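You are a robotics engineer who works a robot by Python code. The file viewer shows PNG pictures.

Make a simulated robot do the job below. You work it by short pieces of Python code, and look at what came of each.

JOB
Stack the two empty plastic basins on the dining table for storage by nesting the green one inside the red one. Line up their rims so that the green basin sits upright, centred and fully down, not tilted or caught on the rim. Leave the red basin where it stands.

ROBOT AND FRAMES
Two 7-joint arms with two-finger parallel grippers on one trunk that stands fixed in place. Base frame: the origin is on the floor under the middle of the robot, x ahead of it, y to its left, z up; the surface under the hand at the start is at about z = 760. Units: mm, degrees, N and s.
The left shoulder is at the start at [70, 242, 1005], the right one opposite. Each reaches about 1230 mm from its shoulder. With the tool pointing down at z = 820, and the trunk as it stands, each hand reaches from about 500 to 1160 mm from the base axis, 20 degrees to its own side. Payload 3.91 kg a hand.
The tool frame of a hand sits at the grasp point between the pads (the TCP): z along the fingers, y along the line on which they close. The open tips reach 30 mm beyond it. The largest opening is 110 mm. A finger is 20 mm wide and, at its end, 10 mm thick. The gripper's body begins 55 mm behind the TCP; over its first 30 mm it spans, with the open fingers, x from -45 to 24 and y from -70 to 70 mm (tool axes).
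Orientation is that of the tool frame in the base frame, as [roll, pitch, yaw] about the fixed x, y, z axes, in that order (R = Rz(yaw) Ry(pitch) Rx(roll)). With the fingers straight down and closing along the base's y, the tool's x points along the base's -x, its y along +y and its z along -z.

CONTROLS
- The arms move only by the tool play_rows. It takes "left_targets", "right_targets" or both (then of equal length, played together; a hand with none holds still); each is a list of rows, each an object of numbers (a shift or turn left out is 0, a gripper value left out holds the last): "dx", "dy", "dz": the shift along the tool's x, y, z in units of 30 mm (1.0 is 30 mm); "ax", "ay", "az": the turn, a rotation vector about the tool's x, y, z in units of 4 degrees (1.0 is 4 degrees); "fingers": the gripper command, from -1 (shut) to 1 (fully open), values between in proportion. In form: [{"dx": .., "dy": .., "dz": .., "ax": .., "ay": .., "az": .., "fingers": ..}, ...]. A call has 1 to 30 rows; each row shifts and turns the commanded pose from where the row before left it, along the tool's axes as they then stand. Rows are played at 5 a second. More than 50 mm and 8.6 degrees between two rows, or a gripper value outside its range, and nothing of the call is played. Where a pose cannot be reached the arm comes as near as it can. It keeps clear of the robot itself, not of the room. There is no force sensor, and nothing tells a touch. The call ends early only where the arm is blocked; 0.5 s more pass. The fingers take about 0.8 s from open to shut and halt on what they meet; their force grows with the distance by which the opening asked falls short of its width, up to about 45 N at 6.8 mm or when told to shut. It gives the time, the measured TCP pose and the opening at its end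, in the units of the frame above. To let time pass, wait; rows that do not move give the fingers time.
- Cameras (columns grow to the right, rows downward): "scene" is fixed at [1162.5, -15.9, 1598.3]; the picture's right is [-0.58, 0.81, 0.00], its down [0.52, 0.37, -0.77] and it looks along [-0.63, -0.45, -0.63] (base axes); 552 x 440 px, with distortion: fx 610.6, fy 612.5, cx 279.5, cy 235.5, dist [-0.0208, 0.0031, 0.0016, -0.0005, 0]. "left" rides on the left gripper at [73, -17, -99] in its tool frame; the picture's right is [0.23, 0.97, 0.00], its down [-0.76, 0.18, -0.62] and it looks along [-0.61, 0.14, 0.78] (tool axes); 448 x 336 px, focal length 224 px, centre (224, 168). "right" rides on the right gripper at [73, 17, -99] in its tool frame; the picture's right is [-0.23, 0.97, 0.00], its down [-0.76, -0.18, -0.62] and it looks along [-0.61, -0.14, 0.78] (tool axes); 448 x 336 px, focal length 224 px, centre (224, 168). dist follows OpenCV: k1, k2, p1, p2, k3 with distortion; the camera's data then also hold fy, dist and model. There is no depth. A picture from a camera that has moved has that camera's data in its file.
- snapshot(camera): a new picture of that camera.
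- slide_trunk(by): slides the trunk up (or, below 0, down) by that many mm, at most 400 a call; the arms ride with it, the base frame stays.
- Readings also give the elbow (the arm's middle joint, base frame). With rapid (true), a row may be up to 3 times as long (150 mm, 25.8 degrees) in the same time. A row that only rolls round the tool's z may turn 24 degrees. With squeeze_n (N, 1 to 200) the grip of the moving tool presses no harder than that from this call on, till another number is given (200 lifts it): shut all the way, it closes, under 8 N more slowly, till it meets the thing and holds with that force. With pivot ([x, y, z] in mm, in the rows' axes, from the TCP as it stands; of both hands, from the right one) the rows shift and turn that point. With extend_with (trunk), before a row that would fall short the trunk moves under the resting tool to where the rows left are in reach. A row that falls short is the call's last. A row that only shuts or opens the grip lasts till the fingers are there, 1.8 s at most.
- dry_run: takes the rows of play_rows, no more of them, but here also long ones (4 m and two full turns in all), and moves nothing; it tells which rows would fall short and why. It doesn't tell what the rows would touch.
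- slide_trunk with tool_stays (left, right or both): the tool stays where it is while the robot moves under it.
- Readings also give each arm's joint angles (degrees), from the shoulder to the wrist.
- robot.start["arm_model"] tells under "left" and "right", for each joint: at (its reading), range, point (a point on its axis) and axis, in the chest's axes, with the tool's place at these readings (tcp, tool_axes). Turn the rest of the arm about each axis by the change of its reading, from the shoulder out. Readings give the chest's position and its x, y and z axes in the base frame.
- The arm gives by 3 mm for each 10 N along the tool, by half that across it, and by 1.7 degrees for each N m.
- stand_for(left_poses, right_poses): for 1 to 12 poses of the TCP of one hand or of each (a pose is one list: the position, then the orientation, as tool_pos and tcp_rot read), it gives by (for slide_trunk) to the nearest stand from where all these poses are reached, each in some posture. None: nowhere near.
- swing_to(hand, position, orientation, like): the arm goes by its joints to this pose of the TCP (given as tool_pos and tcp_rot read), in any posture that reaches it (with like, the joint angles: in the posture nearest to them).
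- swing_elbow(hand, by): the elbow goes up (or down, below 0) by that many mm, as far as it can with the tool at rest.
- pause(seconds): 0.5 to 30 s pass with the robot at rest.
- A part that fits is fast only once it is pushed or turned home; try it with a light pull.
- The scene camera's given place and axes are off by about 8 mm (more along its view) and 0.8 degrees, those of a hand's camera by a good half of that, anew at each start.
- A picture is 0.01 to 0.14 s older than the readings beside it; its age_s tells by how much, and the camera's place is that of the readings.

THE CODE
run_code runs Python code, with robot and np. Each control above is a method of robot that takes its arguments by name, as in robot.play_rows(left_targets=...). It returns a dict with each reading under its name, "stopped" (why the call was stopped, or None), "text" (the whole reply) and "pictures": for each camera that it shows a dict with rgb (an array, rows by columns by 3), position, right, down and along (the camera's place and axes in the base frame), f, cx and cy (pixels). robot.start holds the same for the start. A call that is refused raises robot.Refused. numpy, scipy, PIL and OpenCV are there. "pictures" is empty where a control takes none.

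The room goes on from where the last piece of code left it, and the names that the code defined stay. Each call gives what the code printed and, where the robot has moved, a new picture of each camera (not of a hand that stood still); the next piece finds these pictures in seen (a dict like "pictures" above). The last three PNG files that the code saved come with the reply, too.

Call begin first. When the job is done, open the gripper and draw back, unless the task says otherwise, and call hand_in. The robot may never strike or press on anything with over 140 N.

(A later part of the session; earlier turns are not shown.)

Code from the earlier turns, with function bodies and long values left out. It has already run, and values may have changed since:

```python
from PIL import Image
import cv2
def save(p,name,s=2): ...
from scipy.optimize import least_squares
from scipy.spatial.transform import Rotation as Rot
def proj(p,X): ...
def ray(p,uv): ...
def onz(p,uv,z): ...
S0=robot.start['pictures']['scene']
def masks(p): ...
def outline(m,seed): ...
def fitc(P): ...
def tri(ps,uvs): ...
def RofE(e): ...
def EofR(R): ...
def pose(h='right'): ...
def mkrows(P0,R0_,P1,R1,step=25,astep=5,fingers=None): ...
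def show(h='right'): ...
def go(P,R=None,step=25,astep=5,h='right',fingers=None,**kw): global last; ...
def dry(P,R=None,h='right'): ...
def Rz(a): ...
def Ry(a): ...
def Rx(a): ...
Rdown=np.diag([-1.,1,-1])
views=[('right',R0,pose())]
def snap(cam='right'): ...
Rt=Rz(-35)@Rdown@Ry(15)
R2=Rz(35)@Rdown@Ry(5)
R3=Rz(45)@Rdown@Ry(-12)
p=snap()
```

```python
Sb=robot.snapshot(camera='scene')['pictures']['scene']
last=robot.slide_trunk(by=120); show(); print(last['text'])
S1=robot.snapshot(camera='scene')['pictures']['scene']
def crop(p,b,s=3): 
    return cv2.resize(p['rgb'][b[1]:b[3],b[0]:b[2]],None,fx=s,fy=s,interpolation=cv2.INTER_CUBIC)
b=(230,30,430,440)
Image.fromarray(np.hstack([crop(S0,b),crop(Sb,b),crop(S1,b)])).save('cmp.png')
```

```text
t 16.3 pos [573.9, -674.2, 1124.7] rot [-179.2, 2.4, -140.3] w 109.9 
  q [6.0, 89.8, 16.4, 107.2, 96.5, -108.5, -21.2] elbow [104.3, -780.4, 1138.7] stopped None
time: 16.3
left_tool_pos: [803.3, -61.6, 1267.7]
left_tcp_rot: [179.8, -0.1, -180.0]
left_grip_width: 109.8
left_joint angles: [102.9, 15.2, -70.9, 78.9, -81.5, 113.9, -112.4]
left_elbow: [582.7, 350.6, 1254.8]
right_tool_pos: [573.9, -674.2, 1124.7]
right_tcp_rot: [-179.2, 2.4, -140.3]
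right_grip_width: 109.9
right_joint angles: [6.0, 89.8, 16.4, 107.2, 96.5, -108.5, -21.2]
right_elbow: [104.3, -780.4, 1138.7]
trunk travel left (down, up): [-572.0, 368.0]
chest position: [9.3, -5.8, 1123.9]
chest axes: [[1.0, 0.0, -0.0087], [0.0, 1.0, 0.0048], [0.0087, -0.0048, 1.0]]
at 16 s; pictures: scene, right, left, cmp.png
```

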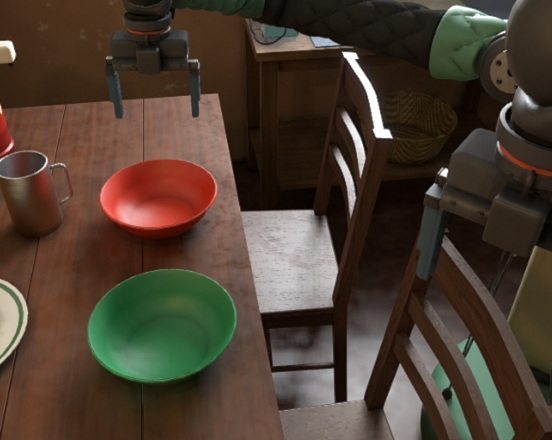

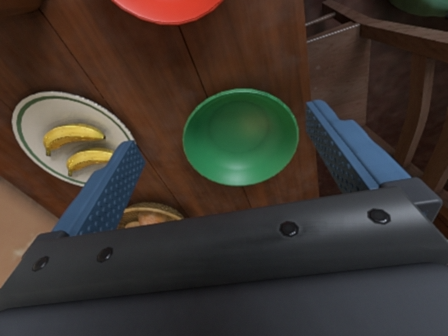

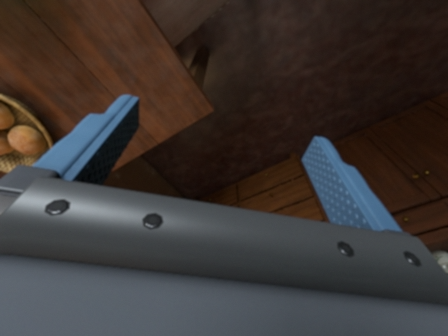

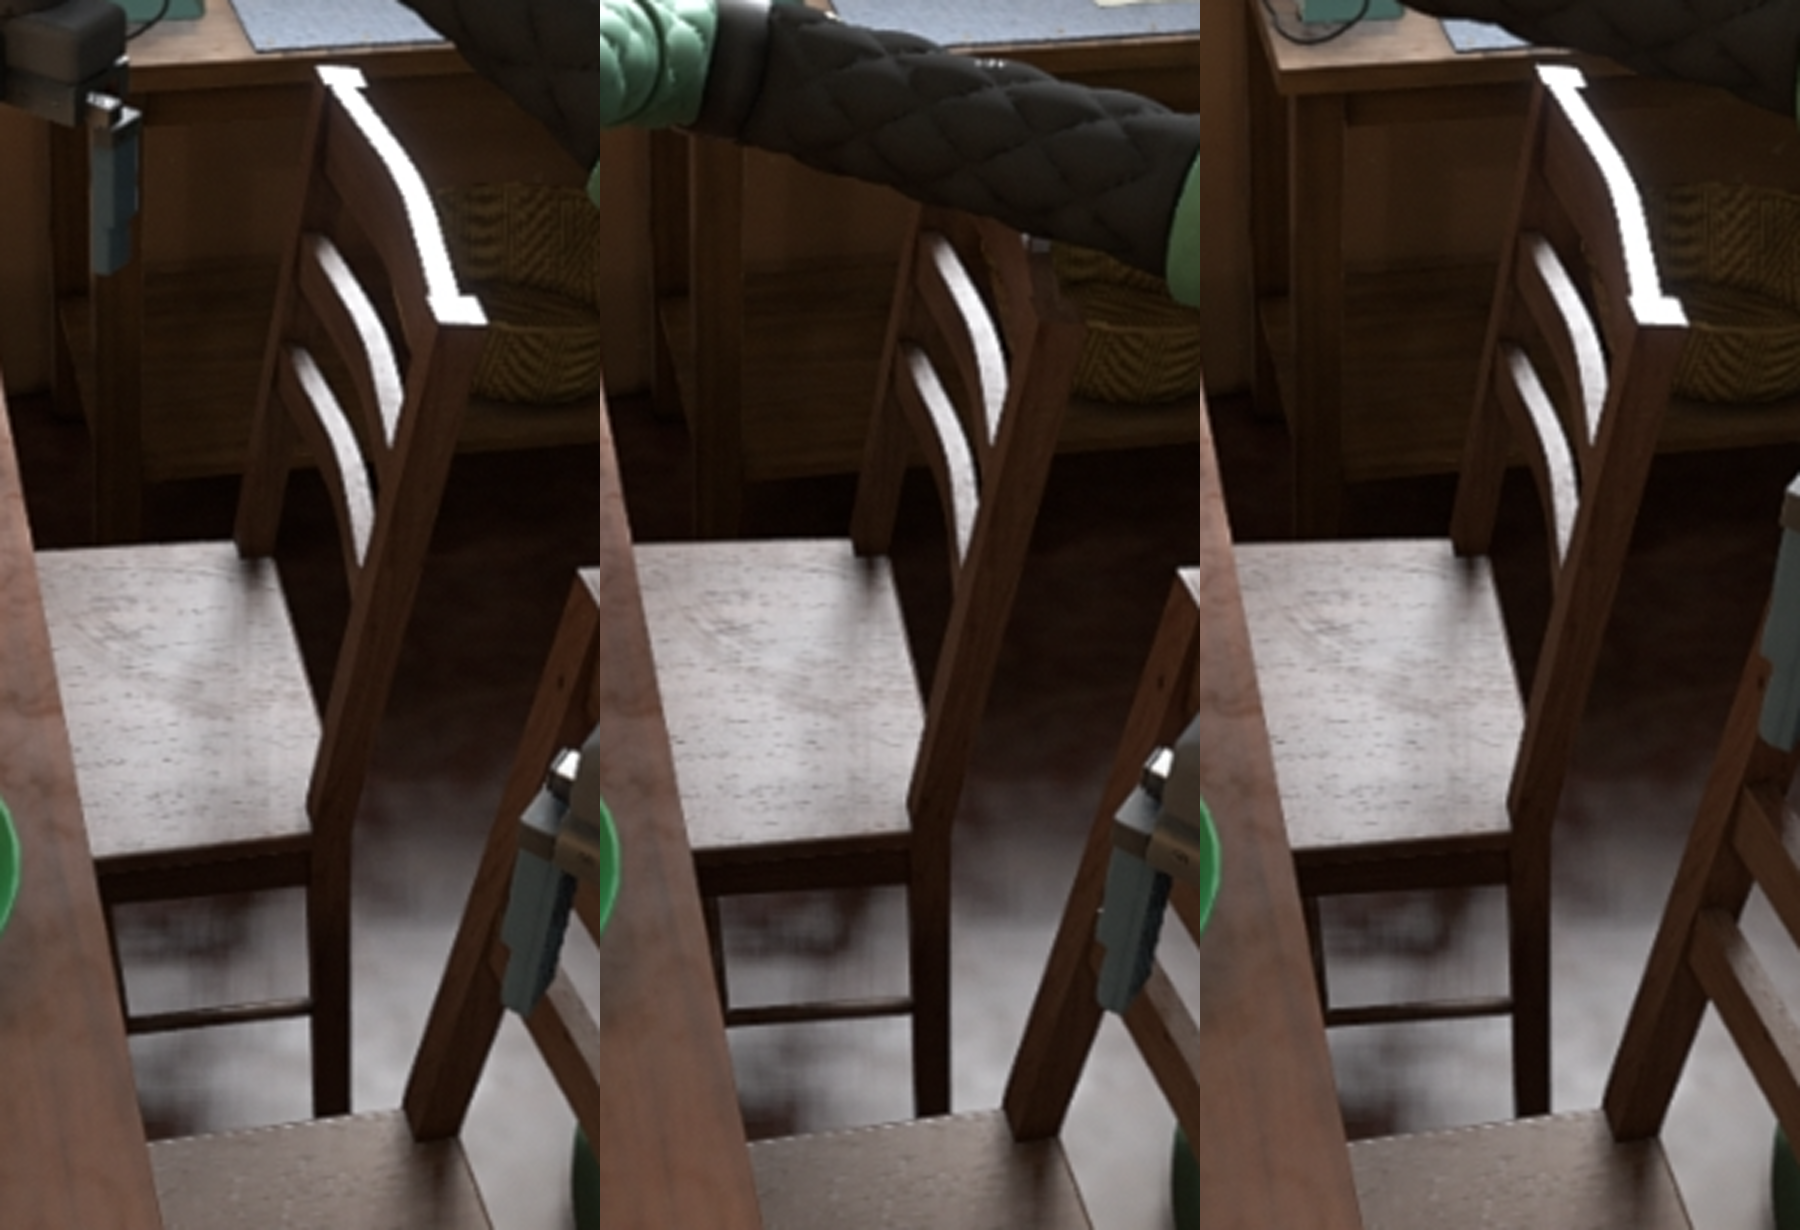

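```python
p=snap()
last=robot.slide_trunk(by=140,tool_stays='both'); print(last['text'])
```

```text
time: 19.0
left_tool_pos: [802.0, -61.3, 1267.3]
left_tcp_rot: [179.9, -0.1, -180.0]
left_grip_width: 109.8
left_joint angles: [94.4, 18.5, -74.5, 87.3, -86.8, 106.8, -110.1]
left_elbow: [591.5, 380.9, 1317.5]
right_tool_pos: [574.8, -674.9, 1124.2]
right_tcp_rot: [-179.2, 2.4, -140.3]
right_grip_width: 109.9
right_joint angles: [-4.0, 76.2, 21.6, 111.1, 82.7, -108.0, -23.0]
right_elbow: [93.4, -768.6, 1150.1]
trunk travel left (down, up): [-712.0, 228.0]
chest position: [11.3, -6.1, 1265.4]
chest axes: [[1.0, 0.0, -0.0085], [0.0, 1.0, 0.0044], [0.0085, -0.0044, 1.0]]
at 19 s; pictures: scene
```

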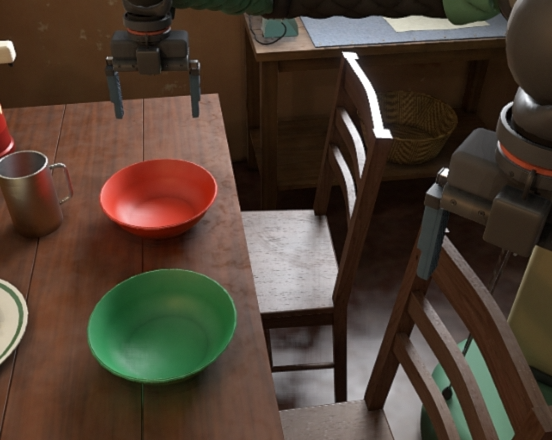

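```python
last=robot.swing_elbow(hand='right',by=250); show()
# sub-pixel outline points
def score(p,col):
    a=p['rgb'].astype(np.float32); r,g,b=a[...,0],a[...,1],a[...,2]
    if col=='g': return g-r
    return r-1.45*g
def circ(c,n=120,nrm=None):
    t=np.linspace(0,2*np.pi,n,endpoint=False)
    return np.stack([c[0]+c[3]*np.cos(t),c[1]+c[3]*np.sin(t),np.full(n,c[2])],1)
from scipy.ndimage import map_coordinates
# gripper mask in right camera (open fingers)
gm_=np.zeros((336,448),np.uint8)
for poly in ([[0,860],[100,700],[150,690],[270,505],[365,415],[405,412],[442,485],[360,680],[1020,575],[912,395],[912,300],[965,292],[1065,355],[1235,528],[1344,560],[1344,1008],[0,1008]],):
    cv2.fillPoly(gm_,[np.round(np.array(poly)/3).astype(np.int32)],1)
gmask=cv2.dilate(gm_,np.ones((7,7),np.uint8))
def edges(p,c,col,w=10,mask=None,maxang=None,thr=12):
    X=circ(c); uv=proj(p,X); cen=proj(p,np.array(c[:3]))[0]
    tg=np.roll(uv,-1,0)-np.roll(uv,1,0); n=np.stack([tg[:,1],-tg[:,0]],1); n/=np.linalg.norm(n,axis=1,keepdims=True)
    n*=np.sign(((uv-cen)*n).sum(1))[:,None]
    sc=score(p,col); out=[]; s=np.arange(-w,w+.01,.25); H,W=sc.shape
    for x,u,nn in zip(X,uv,n):
        d=p['position']-x; rad=(x-np.array(c[:3]))/c[3]
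        if np.degrees(np.arctan2(d@rad,d[2]))>(maxang or 15): continue   # outer wall may be seen here
        pts=u+s[:,None]*nn
        if pts.min()<1 or pts[:,0].max()>W-2 or pts[:,1].max()>H-2: continue
        if mask is not None and mask[pts[:,1].astype(int),pts[:,0].astype(int)].any(): continue
        v=map_coordinates(sc,[pts[:,1],pts[:,0]],order=1)
        g=v[:-6]-v[6:]; i=np.argmax(g)
        if g[i]<thr: continue
        lo,hi=max(0,i-4),min(len(g),i+5); ww=np.clip(g[lo:hi]-0.5*g[i],0,None)
        out.append(u+((s[3:-3][lo:hi]*ww).sum()/ww.sum())*nn)
    return np.array(out).reshape(-1,2)
G=np.array([718,-558,848,117.]);Rd=np.array([465,-812,848,120.])
for i,(n,p,ps) in enumerate(views):
    e=edges(p,G,'g',12,gmask);f=edges(p,Rd,'r',12,gmask)
    print(i,len(e),len(f), fitc(onz(p,e,848)) if len(e)>20 else None, fitc(onz(p,f,848)) if len(f)>20 else None)
```

```text
t 22.1 pos [573.1, -674.2, 1124.8] rot [-179.2, 2.5, -140.3] w 109.9 
  q [-44.3, 84.8, 52.4, 111.3, 89.2, -95.8, -22.3] elbow [71.7, -785.4, 1247.8] stopped None
0 50 47 (array([ 718.8, -557.3,  116.8]), np.float64(0.31)) (array([ 479.2, -802.6,  115.6]), np.float64(1.22))
1 47 71 (array([ 716.8, -556.2,  115.5]), np.float64(0.29)) (array([ 475.9, -799. ,  117. ]), np.float64(0.69))
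2 0 67 None (array([ 472. , -805.6,  115.2]), np.float64(0.9))
3 67 15 (array([ 725.5, -550.2,  114.6]), np.float64(0.21)) None
4 51 0 (array([ 724.5, -561.4,  113.8]), np.float64(0.28)) None
5 21 9 (array([ 719.6, -562.9,  117. ]), np.float64(0.25)) None
6 79 0 (array([ 725.6, -566.8,  116.4]), np.float64(0.68)) None
at 22 s; pictures: scene
```

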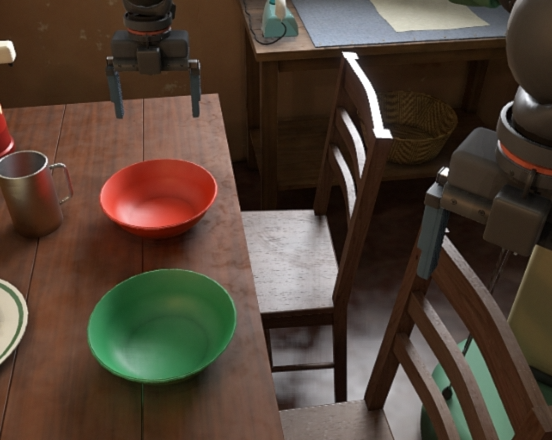

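```python
def corr(p,q):
    B=np.stack([p['right'],p['down'],p['along']],1)
    B2=B@Rot.from_rotvec(np.radians(q[3:6])).as_matrix()
    o=dict(p);o['position']=p['position']+B@q[:3];o['right'],o['down'],o['along']=B2.T
    return o
def cres(p,e,c):
    X=onz(p,e,c[2]); d=X[:,:2]-c[:2]; r=np.linalg.norm(d,axis=1)
    Y=np.c_[c[:2]+d/r[:,None]*c[3],np.full(len(X),c[2])]
    return np.sign(r-c[3])*np.linalg.norm(proj(p,Y)-e,axis=1)
qc=np.zeros(6);qs=np.zeros(6)
G=np.array([722,-558,845,116.]);Rd=np.array([474,-804,845,116.])
for it in range(3):
    w=10 if it==0 else 4
    obs=[]
    for i,(n,p,ps) in enumerate(views):
        for col,c in (('g',G),('r',Rd)):
            e=edges(corr(p,qc),c,col,w,gmask)
            if len(e)>12: obs.append((i,p,col,e))
    for col,c in (('g',G),('r',Rd)):
        obs.append((-1,S0,col,edges(corr(S0,qs),c,col,14 if it==0 else 4,None,thr=8)))
    def f(x):
        r=[cres(corr(p,x[8:14] if i>=0 else x[14:20]),e,x[:4] if col=='g' else x[4:8])*0.5 for i,p,col,e in obs]
        return np.concatenate(r+[x[8:11]/3,x[11:14]/0.4,x[14:17]/8,x[17:20]/0.8])
    s=least_squares(f,np.r_[G,Rd,qc,qs],loss='soft_l1',f_scale=0.7);x=s.x
    G,Rd,qc,qs=x[:4],x[4:8],x[8:14],x[14:20]
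    print(G.round(1),Rd.round(1),qc.round(2),qs.round(2))
for i,p,col,e in obs:
    r=cres(corr(p,qc if i>=0 else qs),e,G if col=='g' else Rd); print(i,col,len(e),r.mean().round(2),r.std().round(2))
def overlay(p,cs,s=3,cols=None):
    im=cv2.resize(p['rgb'],None,fx=s,fy=s,interpolation=cv2.INTER_CUBIC)
    for X in cs:
        for u,v in proj(p,X): cv2.circle(im,(int(round((u+.5)*s-.5)),int(round((v+.5)*s-.5))),1,(255,255,0),-1)
    return im
Image.fromarray(overlay(corr(S0,qs),[circ(G,60),circ(Rd,60)],4)[500:1650,250:1100]).save('s.png')
Image.fromarray(overlay(corr(views[2][1],qc),[circ(G,60),circ(Rd,60)])).save('r1.png')
Image.fromarray(overlay(corr(views[3][1],qc),[circ(G,60),circ(Rd,60)])).save('r2.png')
```

```text
[ 734.8 -552.3  832.5  122.4] [ 480.3 -806.3  833.8  122. ] [ 2.36  2.33 -2.3  -0.06  0.33  0.29] [  2.22  16.52 -15.05  -1.03   0.28   0.21]
[ 734.8 -552.6  834.7  122.3] [ 480.4 -806.7  835.6  122. ] [ 2.28  3.78 -3.81  0.    0.3   0.27] [ -1.62   9.2  -17.35  -1.34   0.5    0.09]
[ 734.7 -552.6  834.6  122.2] [ 480.4 -806.7  835.5  122. ] [ 2.26  3.76 -3.65  0.01  0.3   0.27] [ -1.44   9.33 -16.93  -1.34   0.49   0.1 ]
0 g 79 0.25 0.28
0 r 66 -0.17 0.75
1 g 64 0.04 0.27
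1 r 89 0.21 0.75
2 r 96 0.08 0.57
3 g 82 -0.01 0.23
3 r 16 0.62 0.39
4 g 63 -0.2 0.24
5 g 32 -0.2 0.52
5 r 29 0.23 0.53
6 g 90 -0.0 0.66
6 r 25 -0.74 1.17
-1 g 79 0.12 0.28
-1 r 72 -0.3 0.77
at 22 s; pictures: s.png, r1.png, r2.png
```

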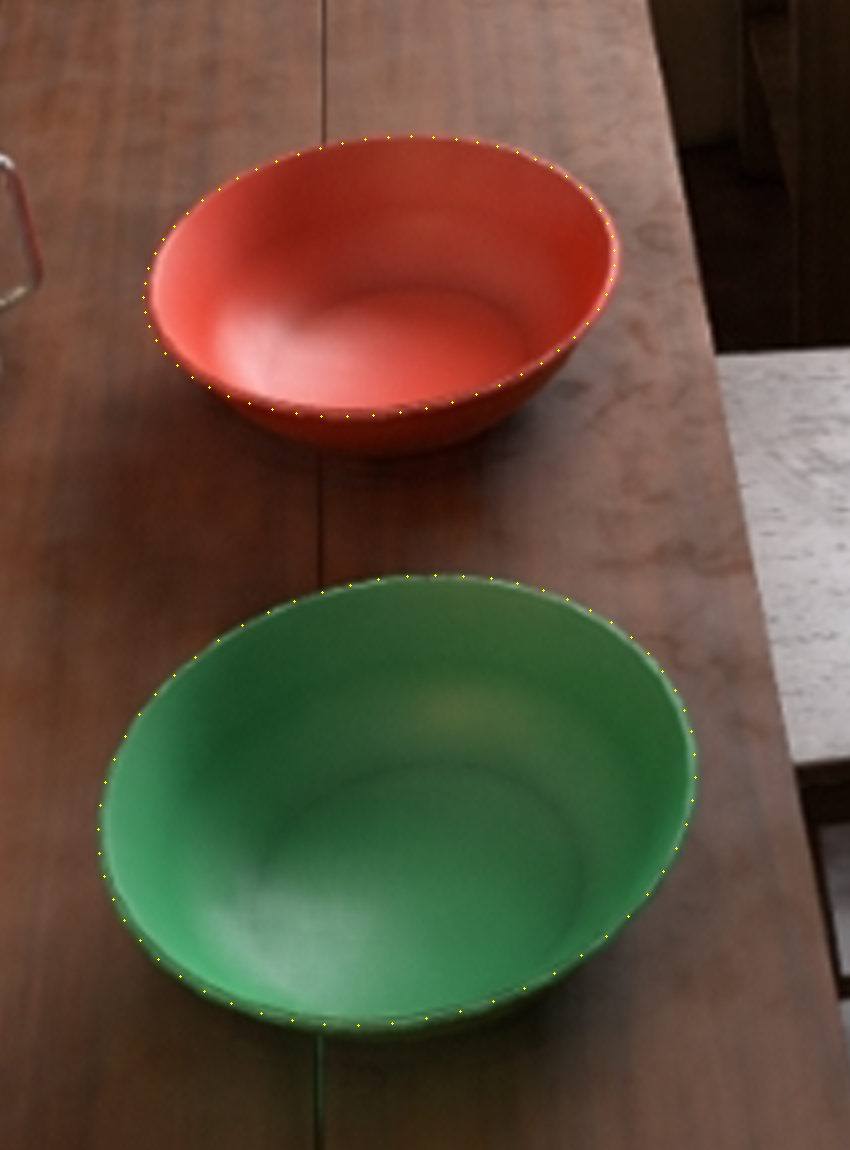

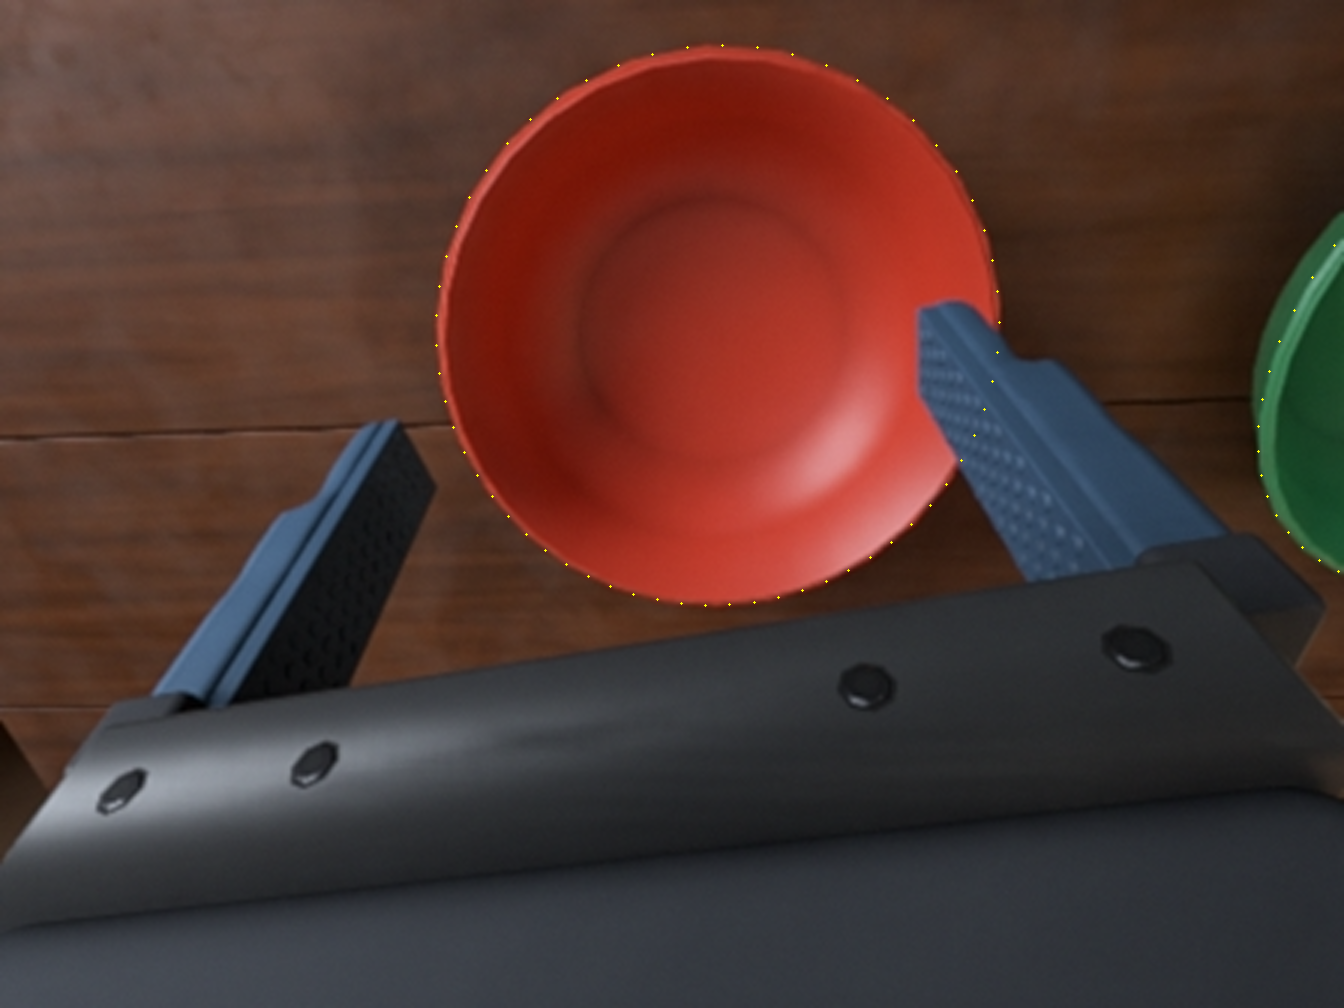

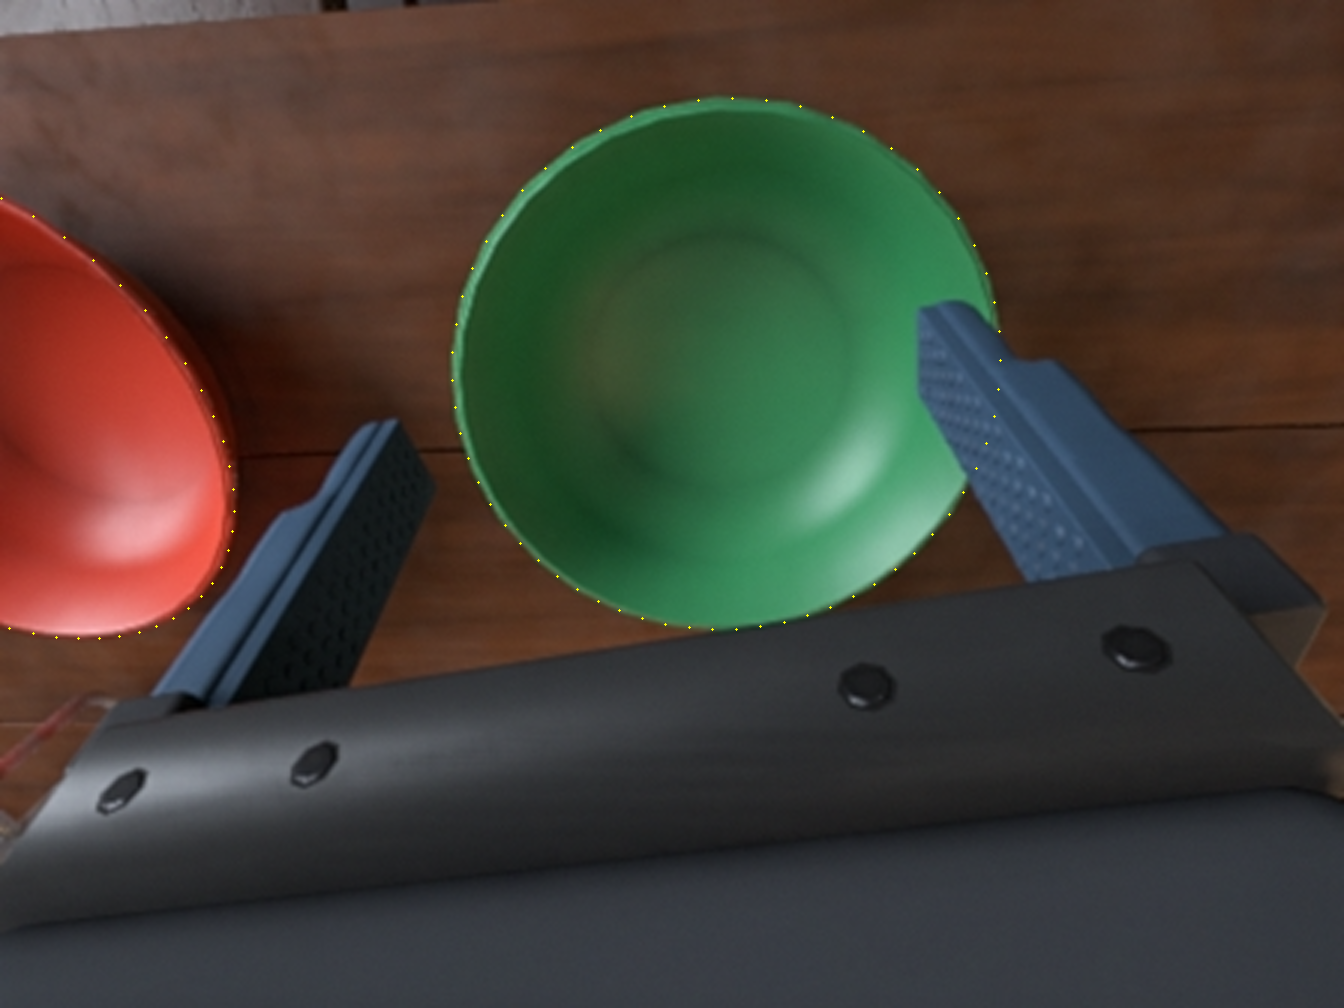

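```python
Sc=corr(S0,qs);V2=corr(views[2][1],qc);V3=corr(views[3][1],qc)
def sc(u,v):return [(u+250+.5)/4-.5,(v+500+.5)/4-.5]
def r3(u,v):return [(u+.5)/3-.5,(v+.5)/3-.5]
def ring(items):
    f=lambda q:np.concatenate([cres(p,np.array(e),np.r_[c[:2],q]) for p,e,c in items])
    s=least_squares(f,[780,85]);return s.x.round(1),s.fun.round(1)
print('floor',ring([(Sc,[sc(435,762),sc(258,900),sc(580,870)],G),(Sc,[sc(410,288),sc(527,345)],Rd),(V2,[r3(710,195),r3(582,335),r3(845,335),r3(715,460)],Rd)]))
print('mid',ring([(Sc,[sc(420,660)],G),(Sc,[sc(400,208)],Rd),(V2,[r3(720,535)],Rd)]))
# fingertips
P,R=views[2][2]
for name,p in (('nom',views[2][1]),('cor',V2)):
    print(name,((proj(p,[P+R@np.array(x) for x in ([10,55,30],[-10,55,30],[10,-55,30],[-10,-55,30])])+.5)*3-.5).round())
def ench(p,b,s):
    a=p['rgb'][b[1]:b[3],b[0]:b[2]].astype(np.float32)
    a=cv2.resize(a,None,fx=s,fy=s,interpolation=cv2.INTER_CUBIC)
    return (255*np.clip(a/255,0,1)**0.6).astype(np.uint8)
Image.fromarray(ench(S0,(85,145,235,255),8)).save('s.png')
# arm model
AM=robot.start['arm_model']['right']
def fk(q,chest,CA):
    pts=[np.array(x,float) for x in AM['point']]+[np.array(AM['tcp'],float)]
    ax=[np.array(x,float) for x in AM['axis']]; T=np.array(AM['tool_axes'],float).T
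    for j in range(7):
        Rj=Rot.from_rotvec(ax[j]/np.linalg.norm(ax[j])*np.radians(q[j]-AM['at'][j])).as_matrix();o=pts[j]
        for k in range(j+1,8):pts[k]=o+Rj@(pts[k]-o)
        for k in range(j+1,7):ax[k]=Rj@ax[k]
        T=Rj@T
    CA=np.array(CA).T
    return np.array(pts)@CA.T+chest,CA@T
pts,T=fk(last['right_joint angles'],np.array(last['chest position']),last['chest axes']);print(pts.round(),EofR(T).round(1))
```

```text
floor (array([767.2,  69.9]), array([ 0.1, -0.7, -0.2,  0.4,  0.7,  0.6, -0.8,  0.6, -0.6]))
mid (array([804.2,  98. ]), array([ 0.3, -0.2, -0.1]))
nom [[935. 315.]
 [934. 401.]
 [427. 423.]
 [464. 492.]]
cor [[912. 301.]
 [913. 386.]
 [418. 409.]
 [456. 478.]]
[[  72. -158. 1278.]
 [  72. -245. 1277.]
 [  62. -406. 1267.]
 [  75. -786. 1247.]
 [ 237. -774. 1271.]
 [ 557. -674. 1323.]
 [ 560. -674. 1268.]
 [ 566. -672. 1133.]] [-178.7    2.7 -140.3]
at 22 s; pictures: s.png
```

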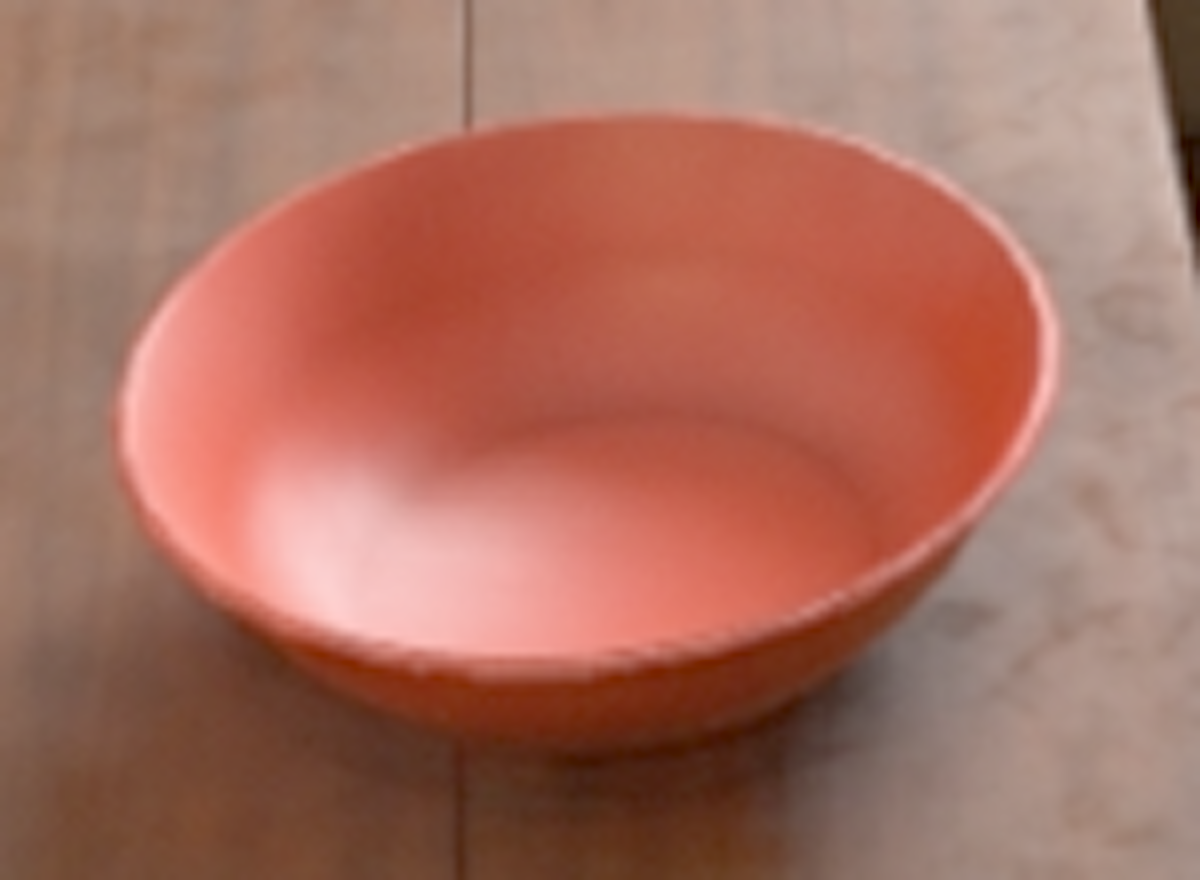

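```python
tipsT=np.array([[10,55,30],[-10,55,30],[10,-55,30],[-10,-55,30]],float)
tipsUV=np.array([r3(918,308),r3(918,392),r3(400,422),r3(436,487)])
def f2(x):
    P,R=views[2][2]
    return np.r_[f(x),(proj(corr(views[2][1],x[8:14]),P+tipsT@R.T)-tipsUV).ravel()/1.0]
s=least_squares(f2,x,loss='soft_l1',f_scale=0.7);x2=s.x
print(x2[:4].round(1),x2[4:8].round(1),x2[8:14].round(2),x2[14:].round(2),s.fun[-8:].round(1))
lo=np.array(AM['range'])[:,0];hi=np.array(AM['range'])[:,1]
def grasp(c,az,tilt=30,ov=16,dz=0):
    # az: azimuth of grasped rim point; tool +y points outward if sgn>0
    u=np.array([np.cos(np.radians(az)),np.sin(np.radians(az)),0]);t=np.radians(tilt)
    z=-u*np.sin(t)-np.array([0,0,1])*np.cos(t); y=u*np.cos(t)-np.array([0,0,1])*np.sin(t)
    return u,y,z
def gpose(c,az,sgn,tilt=30,ov=16,dz=0):
    u,y,z=grasp(c,az,tilt); y=y*sgn
    rim=np.array([c[0],c[1],c[2]+dz])+u*(c[3]-2)
    return rim+z*(ov-30),np.stack([np.cross(y,z),y,z],1)
def ik(P,R,ez,q0,chest,CA):
    def r(q):
        pts,T=fk(q,chest,CA)
        return np.r_[pts[7]-P,np.degrees(Rot.from_matrix(T.T@R).as_rotvec())*5,(pts[3,2]-ez)*0.1]
    s=least_squares(r,np.clip(q0,lo+3.1,hi-3.1),bounds=(lo+3,hi-3));return s.x,np.abs(s.fun[:6]).max(),fk(s.x,chest,CA)[0]
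ch=np.array(last['chest position']);CA=last['chest axes']
for az,sgn in ((135,1),(180,-1),(180,1),(225,-1)):
    for nm,c in (('g',G),('r',Rd)):
        P,R=gpose(c,az,sgn)
        for ez in (1100,1200,1300):
            q,e,pts=ik(P,R,ez,np.array(last['right_joint angles']),ch,CA)
            print(az,sgn,nm,ez,q.round(),round(e,1),pts[3].round(),pts[5].round())
```

```text
[ 734.8 -551.5  828.   122.2] [ 480.7 -805.6  828.9  122.1] [3.6  1.1  2.02 0.15 0.28 0.28] [ -0.71  14.93 -13.37  -1.33   0.49   0.05] [-0.8 -0.1 -0.6  1.   1.  -0.8  2.3  1.1]
135 1 g 1100 [-63. 129.  19. 120.  44. -55.  43.] 2.4 [ 401. -657. 1405.] [ 576. -398. 1014.]
135 1 g 1200 [-63. 130.  19. 119.  44. -54.  43.] 1.7 [ 403. -654. 1406.] [ 577. -397. 1013.]
135 1 g 1300 [-63. 130.  18. 119.  44. -54.  43.] 0.9 [ 406. -652. 1408.] [ 577. -397. 1012.]
135 1 r 1100 [-59.  54.  40. 125.  35. -66. -28.] 0.0 [-167. -698. 1100.] [ 324. -650. 1012.]
135 1 r 1200 [-63.  57.  41. 125.  35. -64. -25.] 0.4 [-159. -712. 1128.] [ 324. -650. 1012.]
135 1 r 1300 [-63.  57.  41. 125.  35. -64. -24.] 1.1 [-158. -713. 1129.] [ 325. -650. 1012.]
180 -1 g 1100 [-63.  96.  28. 118.  45. -37. 148.] 1.3 [ 157. -780. 1283.] [ 511. -554. 1012.]
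180 -1 g 1200 [-63.  97.  28. 118.  44. -37. 149.] 0.6 [ 159. -780. 1284.] [ 512. -553. 1012.]
180 -1 g 1300 [-57.  99.  21. 118.  43. -36. 151.] 0.0 [ 171. -777. 1300.] [ 512. -553. 1011.]
180 -1 r 1100 [-62.  48.  51. 111.  75. -52.  75.] 0.0 [-215. -669. 1100.] [ 258. -807. 1012.]
180 -1 r 1200 [-63.  49.  52. 111.  75. -52.  75.] 0.4 [-214. -672. 1106.] [ 259. -807. 1012.]
180 -1 r 1300 [-63.  49.  52. 111.  75. -52.  75.] 0.8 [-213. -672. 1106.] [ 259. -807. 1012.]
180 1 g 1100 [-63.  96.  28. 118.  45. -37. -32.] 1.3 [ 157. -780. 1283.] [ 511. -554. 1012.]
180 1 g 1200 [-63.  97.  28. 118.  44. -37. -31.] 0.6 [ 159. -780. 1284.] [ 512. -553. 1012.]
180 1 g 1300 [-57.  99.  21. 118.  43. -36. -29.] 0.0 [ 171. -777. 1300.] [ 513. -553. 1011.]
180 1 r 1100 [ -62.   49.   51.  111.   75.  -52. -105.] 0.0 [-215. -669. 1100.] [ 258. -807. 1012.]
180 1 r 1200 [ -63.   49.   52.  111.   75.  -52. -105.] 0.4 [-214. -672. 1106.] [ 259. -807. 1012.]
180 1 r 1300 [ -63.   49.   52.  111.   75.  -52. -105.] 0.8 [-213. -672. 1106.] [ 260. -807. 1012.]
225 -1 g 1100 [-63.  97.  30.  99. 116. -33.  40.] 1.3 [ 164. -779. 1288.] [ 576. -710. 1012.]
225 -1 g 1200 [-63.  97.  30.  98. 116. -33.  39.] 0.6 [ 166. -779. 1288.] [ 577. -710. 1012.]
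225 -1 g 1300 [-58.  99.  24.  98. 119. -31.  38.] 0.0 [ 174. -777. 1300.] [ 578. -710. 1011.]
225 -1 r 1100 [-51.  59.  47.  87. 101. -72.  13.] 0.0 [-107. -724. 1100.] [ 323. -964. 1012.]
225 -1 r 1200 [-63.  65.  49.  87. 110. -65.  11.] 0.2 [-101. -745. 1162.] [ 324. -964. 1012.]
225 -1 r 1300 [-63.  65.  49.  87. 110. -65.  11.] 0.6 [-100. -746. 1162.] [ 324. -964. 1012.]
at 22 s; pictures: none, as the robot has not moved
```

```python
def clearance():
    pts,T=fk(last['right_joint angles'],np.array(last['chest position']),last['chest axes'])
    seg=np.vstack([np.linspace(pts[1],pts[3],15),np.linspace(pts[3],pts[5],15)])
    chair=np.vstack([np.linspace([-200,-780,965],[130,-490,965],20),np.linspace([340,-280,965],[620,0,965],20)])
    return np.linalg.norm(seg[:,None]-chair[None],axis=2).min()-65
def safe(P,R=None,step=20,astep=5,chunk=3,minclear=90,fingers=None,verbose=True):
    global last
    P0,Rr=pose()
    if R is None:R=Rr
    rows=mkrows(P0,Rr,np.array(P,float),R,step,astep,fingers)
    for i in range(0,len(rows),chunk):
        last=robot.play_rows(right_targets=rows[i:i+chunk])
        c=clearance()
        if verbose: print('  ',i,last['right_tool_pos'],last['right_elbow'],np.round(last['right_joint angles']),round(c))
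        if last['stopped'] or c<minclear: print('HALT',last['stopped']); show(); return False
    show();return True
G=np.array([734.8,-552,831,122.2]);Rd=np.array([480.5,-806.1,831,122.1])
Pg,Rg=gpose(G,225,-1);print(Pg,EofR(Rg),clearance())
ok=safe([680,-600,1040],Rz(-45)@Rdown,astep=6)
```

```text
[ 644.85601743 -641.94398257  843.12435565] [150.   0. 135.] 230.54729987594948
   0 [593.6, -660.7, 1108.2] [91.9, -785.1, 1263.0] [-45.  88.  50. 111.  90. -93.  -3.] 235
   3 [614.3, -644.1, 1090.8] [118.0, -783.5, 1281.1] [-46.  92.  47. 110.  91. -89.  15.] 245
   6 [636.6, -630.2, 1074.6] [145.3, -777.9, 1301.8] [-47.  96.  45. 108.  92. -85.  33.] 255
   9 [658.8, -616.4, 1058.2] [175.7, -771.1, 1323.7] [-49. 100.  43. 106.  93. -81.  52.] 264
   12 [680.4, -600.1, 1040.0] [210.1, -759.4, 1355.1] [-48. 105.  36. 105.  96. -75.  69.] 276
t 27.7 pos [680.4, -600.1, 1040.0] rot [179.9, 0.2, 134.9] w 109.9 
  q [-47.5, 105.0, 36.4, 104.8, 96.3, -75.3, 69.3] elbow [210.1, -759.4, 1355.1] stopped None
at 28 s; pictures: scene, right
```

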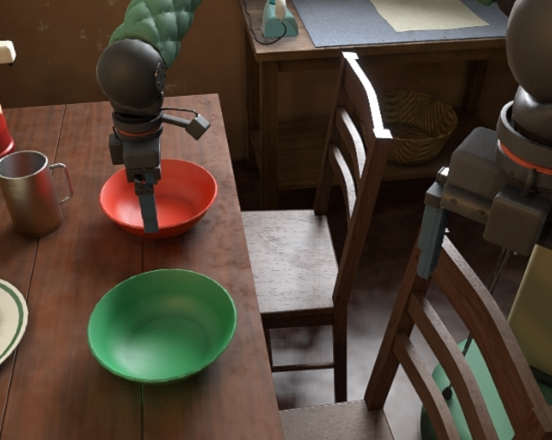

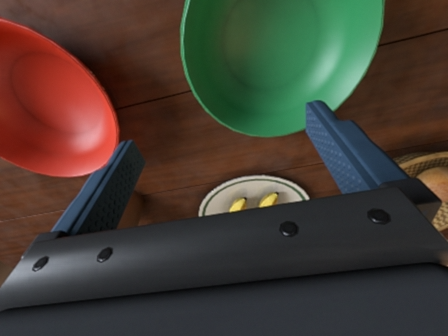

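```python
p=snap()
last=robot.swing_elbow(hand='right',by=60); show()
Pr,Rr_=gpose(Rd,225,-1)
ok=safe(Pg+np.array([0,0,130]),Rg)
if ok:
    p=snap();save(p,'r1.png',3)
    ok=safe(Pr+np.array([0,0,130]),Rg)
    p=snap();save(p,'r2.png',3)
```

```text
t 29.0 pos [680.6, -600.5, 1039.7] rot [179.8, 0.2, 134.9] w 109.9 
  q [-37.8, 110.5, 21.7, 104.7, 101.3, -68.6, 68.1] elbow [221.4, -742.6, 1408.4] stopped None
   0 [663.7, -620.0, 1008.7] [152.0, -775.9, 1323.6] [-35.  98.  22. 106.  99. -62.  62.] 264
   3 [645.1, -642.8, 974.5] [80.0, -783.5, 1226.2] [-35.  85.  25. 105. 101. -56.  52.] 215
t 31.1 pos [645.1, -642.8, 974.5] rot [150.3, 0.0, 134.9] w 109.9 
  q [-34.6, 85.1, 24.7, 105.4, 101.2, -56.5, 51.7] elbow [80.0, -783.5, 1226.2] stopped None
   0 [601.9, -683.0, 975.4] [25.2, -769.9, 1155.2] [-36.  75.  33. 105.  97. -67.  48.] 160
   3 [560.8, -726.9, 972.6] [-14.2, -756.1, 1114.1] [-38.  69.  40. 104.  95. -73.  43.] 119
   6 [518.8, -770.3, 972.7] [-45.6, -743.6, 1095.0] [-41.  65.  47. 103.  95. -78.  38.] 84
HALT None
t 34.4 pos [518.8, -770.3, 972.7] rot [150.2, -0.1, 135.1] w 109.9 
  q [-40.8, 64.6, 47.1, 102.7, 95.3, -78.2, 37.7] elbow [-45.6, -743.6, 1095.0] stopped None
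at 34 s; pictures: scene, right, r1.png, r2.png
```

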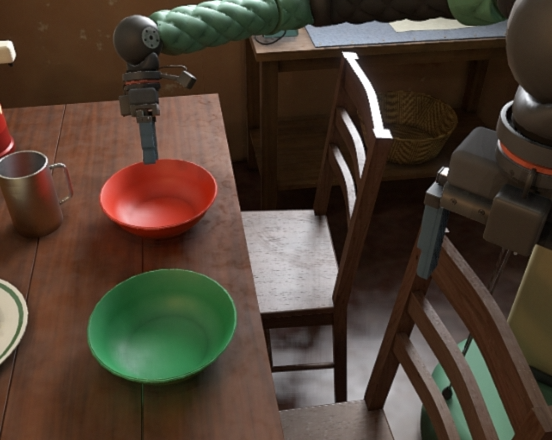

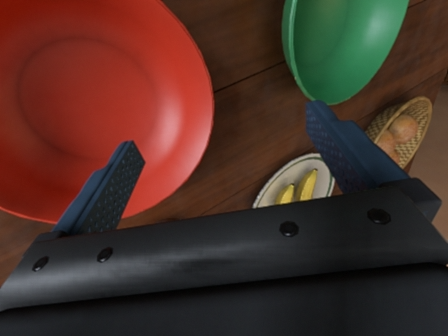

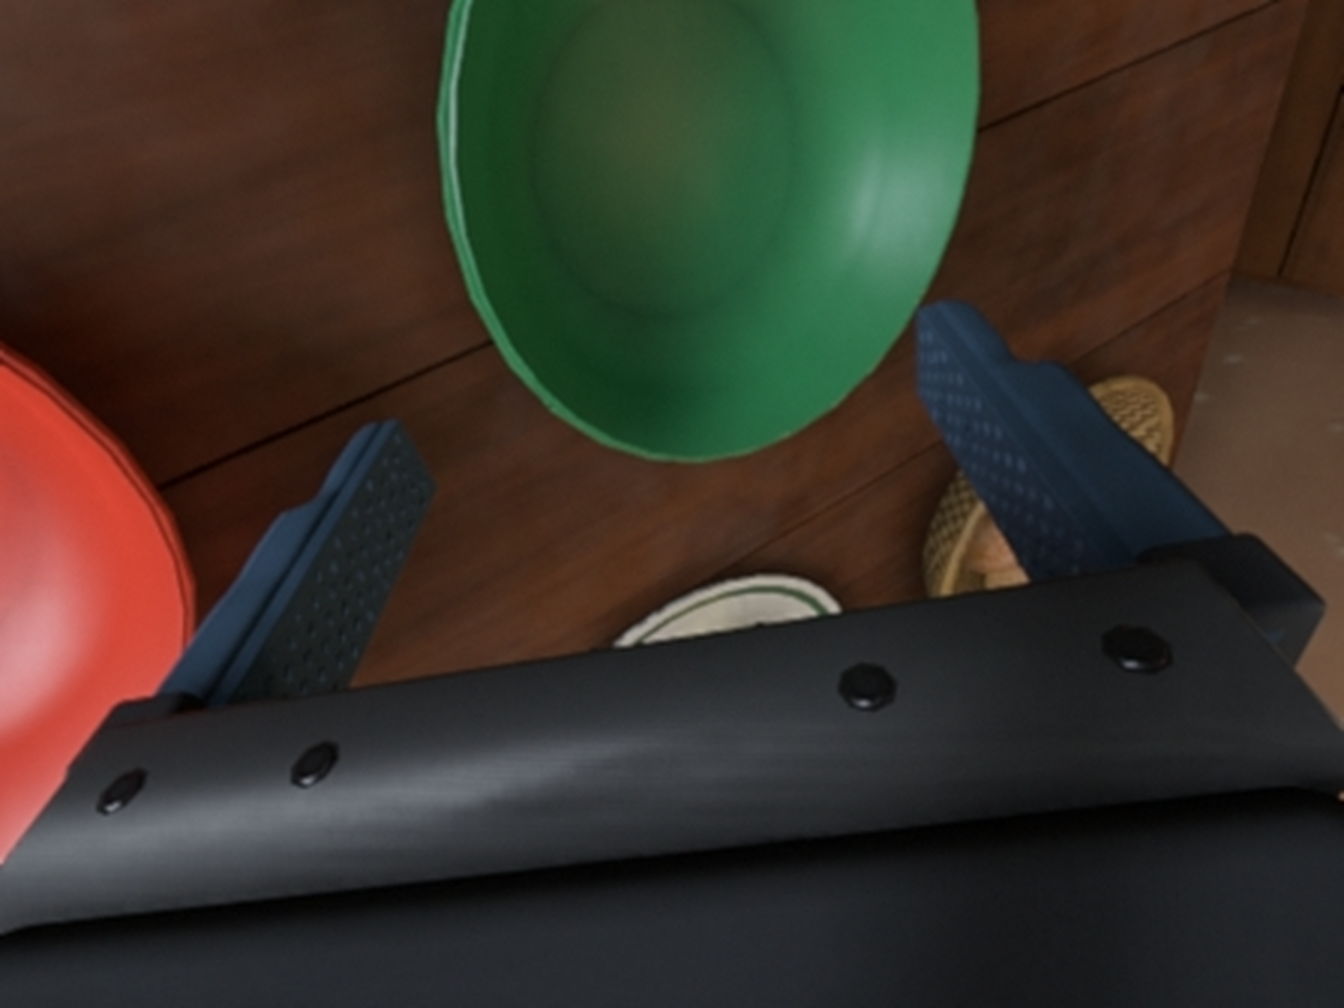

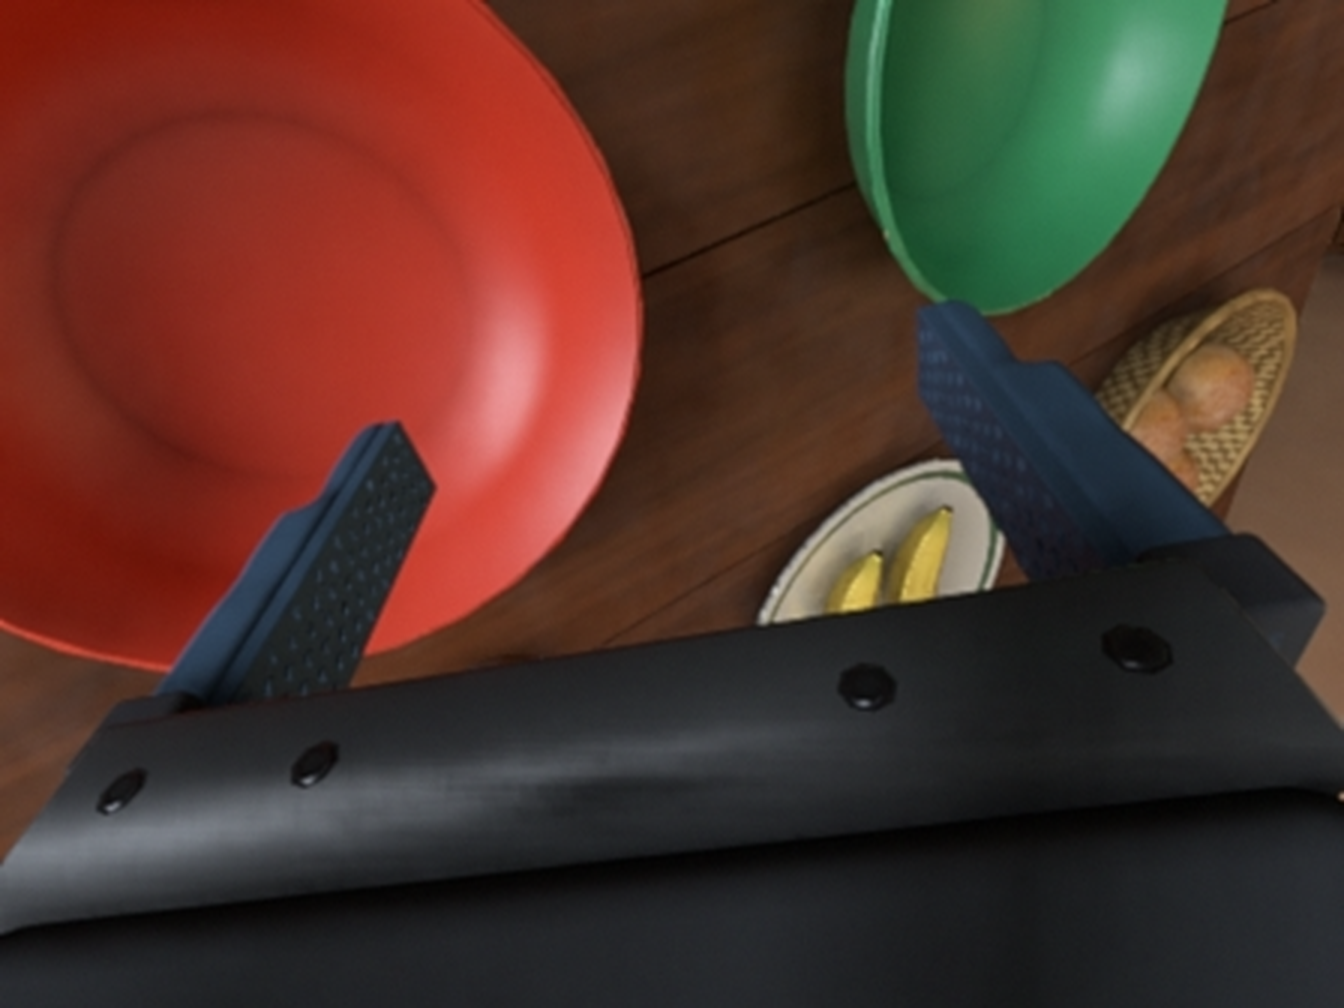

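```python
def jac(q,ch,CA):
    p0,T0=fk(q,ch,CA);J=np.zeros((6,7))
    for j in range(7):
        dq=q.copy();dq[j]+=0.01;p1,T1=fk(dq,ch,CA)
        J[:3,j]=(p1[7]-p0[7])/0.01;J[3:,j]=Rot.from_matrix(T1@T0.T).as_rotvec()/0.01
    return J,p0,T0
def sim(q,dP,ch,CA,n=20):
    q=np.array(q,float);p,T=fk(q,ch,CA);P0=p[7].copy()
    for i in range(1,n+1):
        for k in range(2):
            J,p,T1=jac(q,ch,CA);e=np.r_[P0+np.array(dP)*i/n-p[7],Rot.from_matrix(T@T1.T).as_rotvec()]
            q=q+np.linalg.pinv(J)@e
    return q,fk(q,ch,CA)[0][3]
ch=np.array(last['chest position']);CA=last['chest axes']
print('check',[a.round() for a in sim([-34.6,85.1,24.7,105.4,101.2,-56.5,51.7],[-126,-127,0],ch,CA)])
for dzc in (0,-100,-160):
  c2=ch+[0,0,dzc]
  for ez in (1300,1380,1450):
    q,e,pts=ik(Pg,Rg,ez+dzc*0.5,np.array([0,120,-10,100,130,-40,40.]),c2,CA)
    q1,e1=sim(q,[0,0,100],c2,CA,8);q2,e2=sim(q1,Pr-Pg,c2,CA);q3,e3=sim(q2,[0,0,-90],c2,CA,8)
    print(dzc,ez,q.round(),round(e,1),pts[3].round(),'|',e1.round(),e2.round(),e3.round(),q3.round())
```

```text
check [array([-41.,  64.,  47., 103.,  95., -78.,  38.]), array([ -46., -744., 1091.])]
0 1300 [ 113.   84. -144.   99.  114.  -35.   41.] 0.1 [ 158. -780. 1270.] | [ 106. -785. 1255.] [-120. -733. 1132.] [-110. -733. 1118.] [ 124.  119. -131.   88.  104.  -70.   13.]
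0 1380 [ 112.   84. -144.   99.  114.  -35.   41.] 0.5 [ 158. -780. 1271.] | [ 106. -785. 1256.] [-120. -734. 1132.] [-109. -733. 1118.] [ 124.  118. -131.   88.  104.  -70.   13.]
0 1450 [ 112.   84. -144.   99.  114.  -35.   41.] 0.8 [ 159. -780. 1271.] | [ 107. -785. 1256.] [-120. -734. 1132.] [-109. -734. 1118.] [ 124.  118. -131.   88.  104.  -70.   13.]
-100 1300 [-22. 102.  -6. 103. 121. -37.  41.] 0.0 [ 145. -775. 1250.] | [ 124. -764. 1312.] [ -39. -736. 1368.] [ -16. -757. 1322.] [ 32. 113. -76.  92. 153. -48.  -8.]
-100 1380 [-27. 113. -10. 103. 142. -28.  26.] 0.0 [ 197. -746. 1330.] | [ 165. -730. 1391.] [ -18. -731. 1390.] [   2. -754. 1339.] [ 25. 114. -72.  92. 158. -47. -12.]
-100 1450 [-31. 120. -14. 103. 161. -24.  11.] 0.3 [ 235. -719. 1372.] | [ 203. -695. 1439.] [  14. -722. 1419.] [  31. -749. 1363.] [ 16. 115. -68.  92. 167. -45. -18.]
-160 1300 [-10. 104. -13. 105. 122. -41.  42.] 0.0 [ 129. -772. 1220.] | [ 109. -758. 1277.] [ -63. -725. 1319.] [ -42. -746. 1281.] [ 36. 116. -74.  94. 150. -52.  -3.]
-160 1380 [-18. 114. -15. 105. 141. -32.  29.] 0.0 [ 173. -741. 1300.] | [ 142. -722. 1354.] [ -42. -718. 1346.] [ -23. -742. 1302.] [ 29. 117. -71.  94. 155. -51.  -7.]
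-160 1450 [-23. 122. -17. 105. 161. -28.  14.] 0.2 [ 214. -707. 1351.] | [ 180. -680. 1411.] [  -7. -706. 1382.] [  10. -734. 1333.] [ 19. 119. -67.  94. 164. -49. -14.]
at 34 s; pictures: none, as the robot has not moved
```

```python
ok=safe(Pg+np.array([20,20,150]),Rg,minclear=80)
last=robot.swing_elbow(hand='right',by=150); show()
q=np.array(last['right_joint angles']);ch=np.array(last['chest position']);CA=last['chest axes']
print(ch,[a.round() for a in sim(q,[0,0,100],ch,CA)])
```

```text
0 [556.7, -730.5, 978.2] [-16.4, -753.0, 1114.9] [-38.  69.  42. 104.  96. -74.  43.] 114
   3 [598.1, -689.8, 985.5] [19.2, -769.2, 1148.4] [-35.  74.  35. 106.  97. -69.  48.] 152
   6 [638.9, -646.8, 989.6] [67.6, -778.3, 1201.8] [-33.  82.  27. 106. 100. -61.  52.] 200
   9 [664.9, -621.3, 994.2] [111.3, -784.3, 1262.4] [-33.  90.  22. 106. 104. -53.  54.] 234
t 39.8 pos [664.9, -621.3, 994.2] rot [149.9, -0.1, 135.1] w 109.9 
  q [-32.8, 90.0, 21.8, 105.8, 104.2, -53.4, 53.8] elbow [111.3, -784.3, 1262.4] stopped None
t 41.9 pos [663.9, -620.9, 995.1] rot [149.8, -0.1, 135.1] w 109.9 
  q [-19.1, 109.5, -8.7, 105.9, 129.0, -34.3, 40.0] elbow [162.6, -754.9, 1423.9] stopped None
[  11.4   -6.6 1269.7] [array([ -8., 114., -13., 107., 133., -41.,  41.]), array([ 137., -744., 1473.])]
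at 42 s; pictures: scene, right
```

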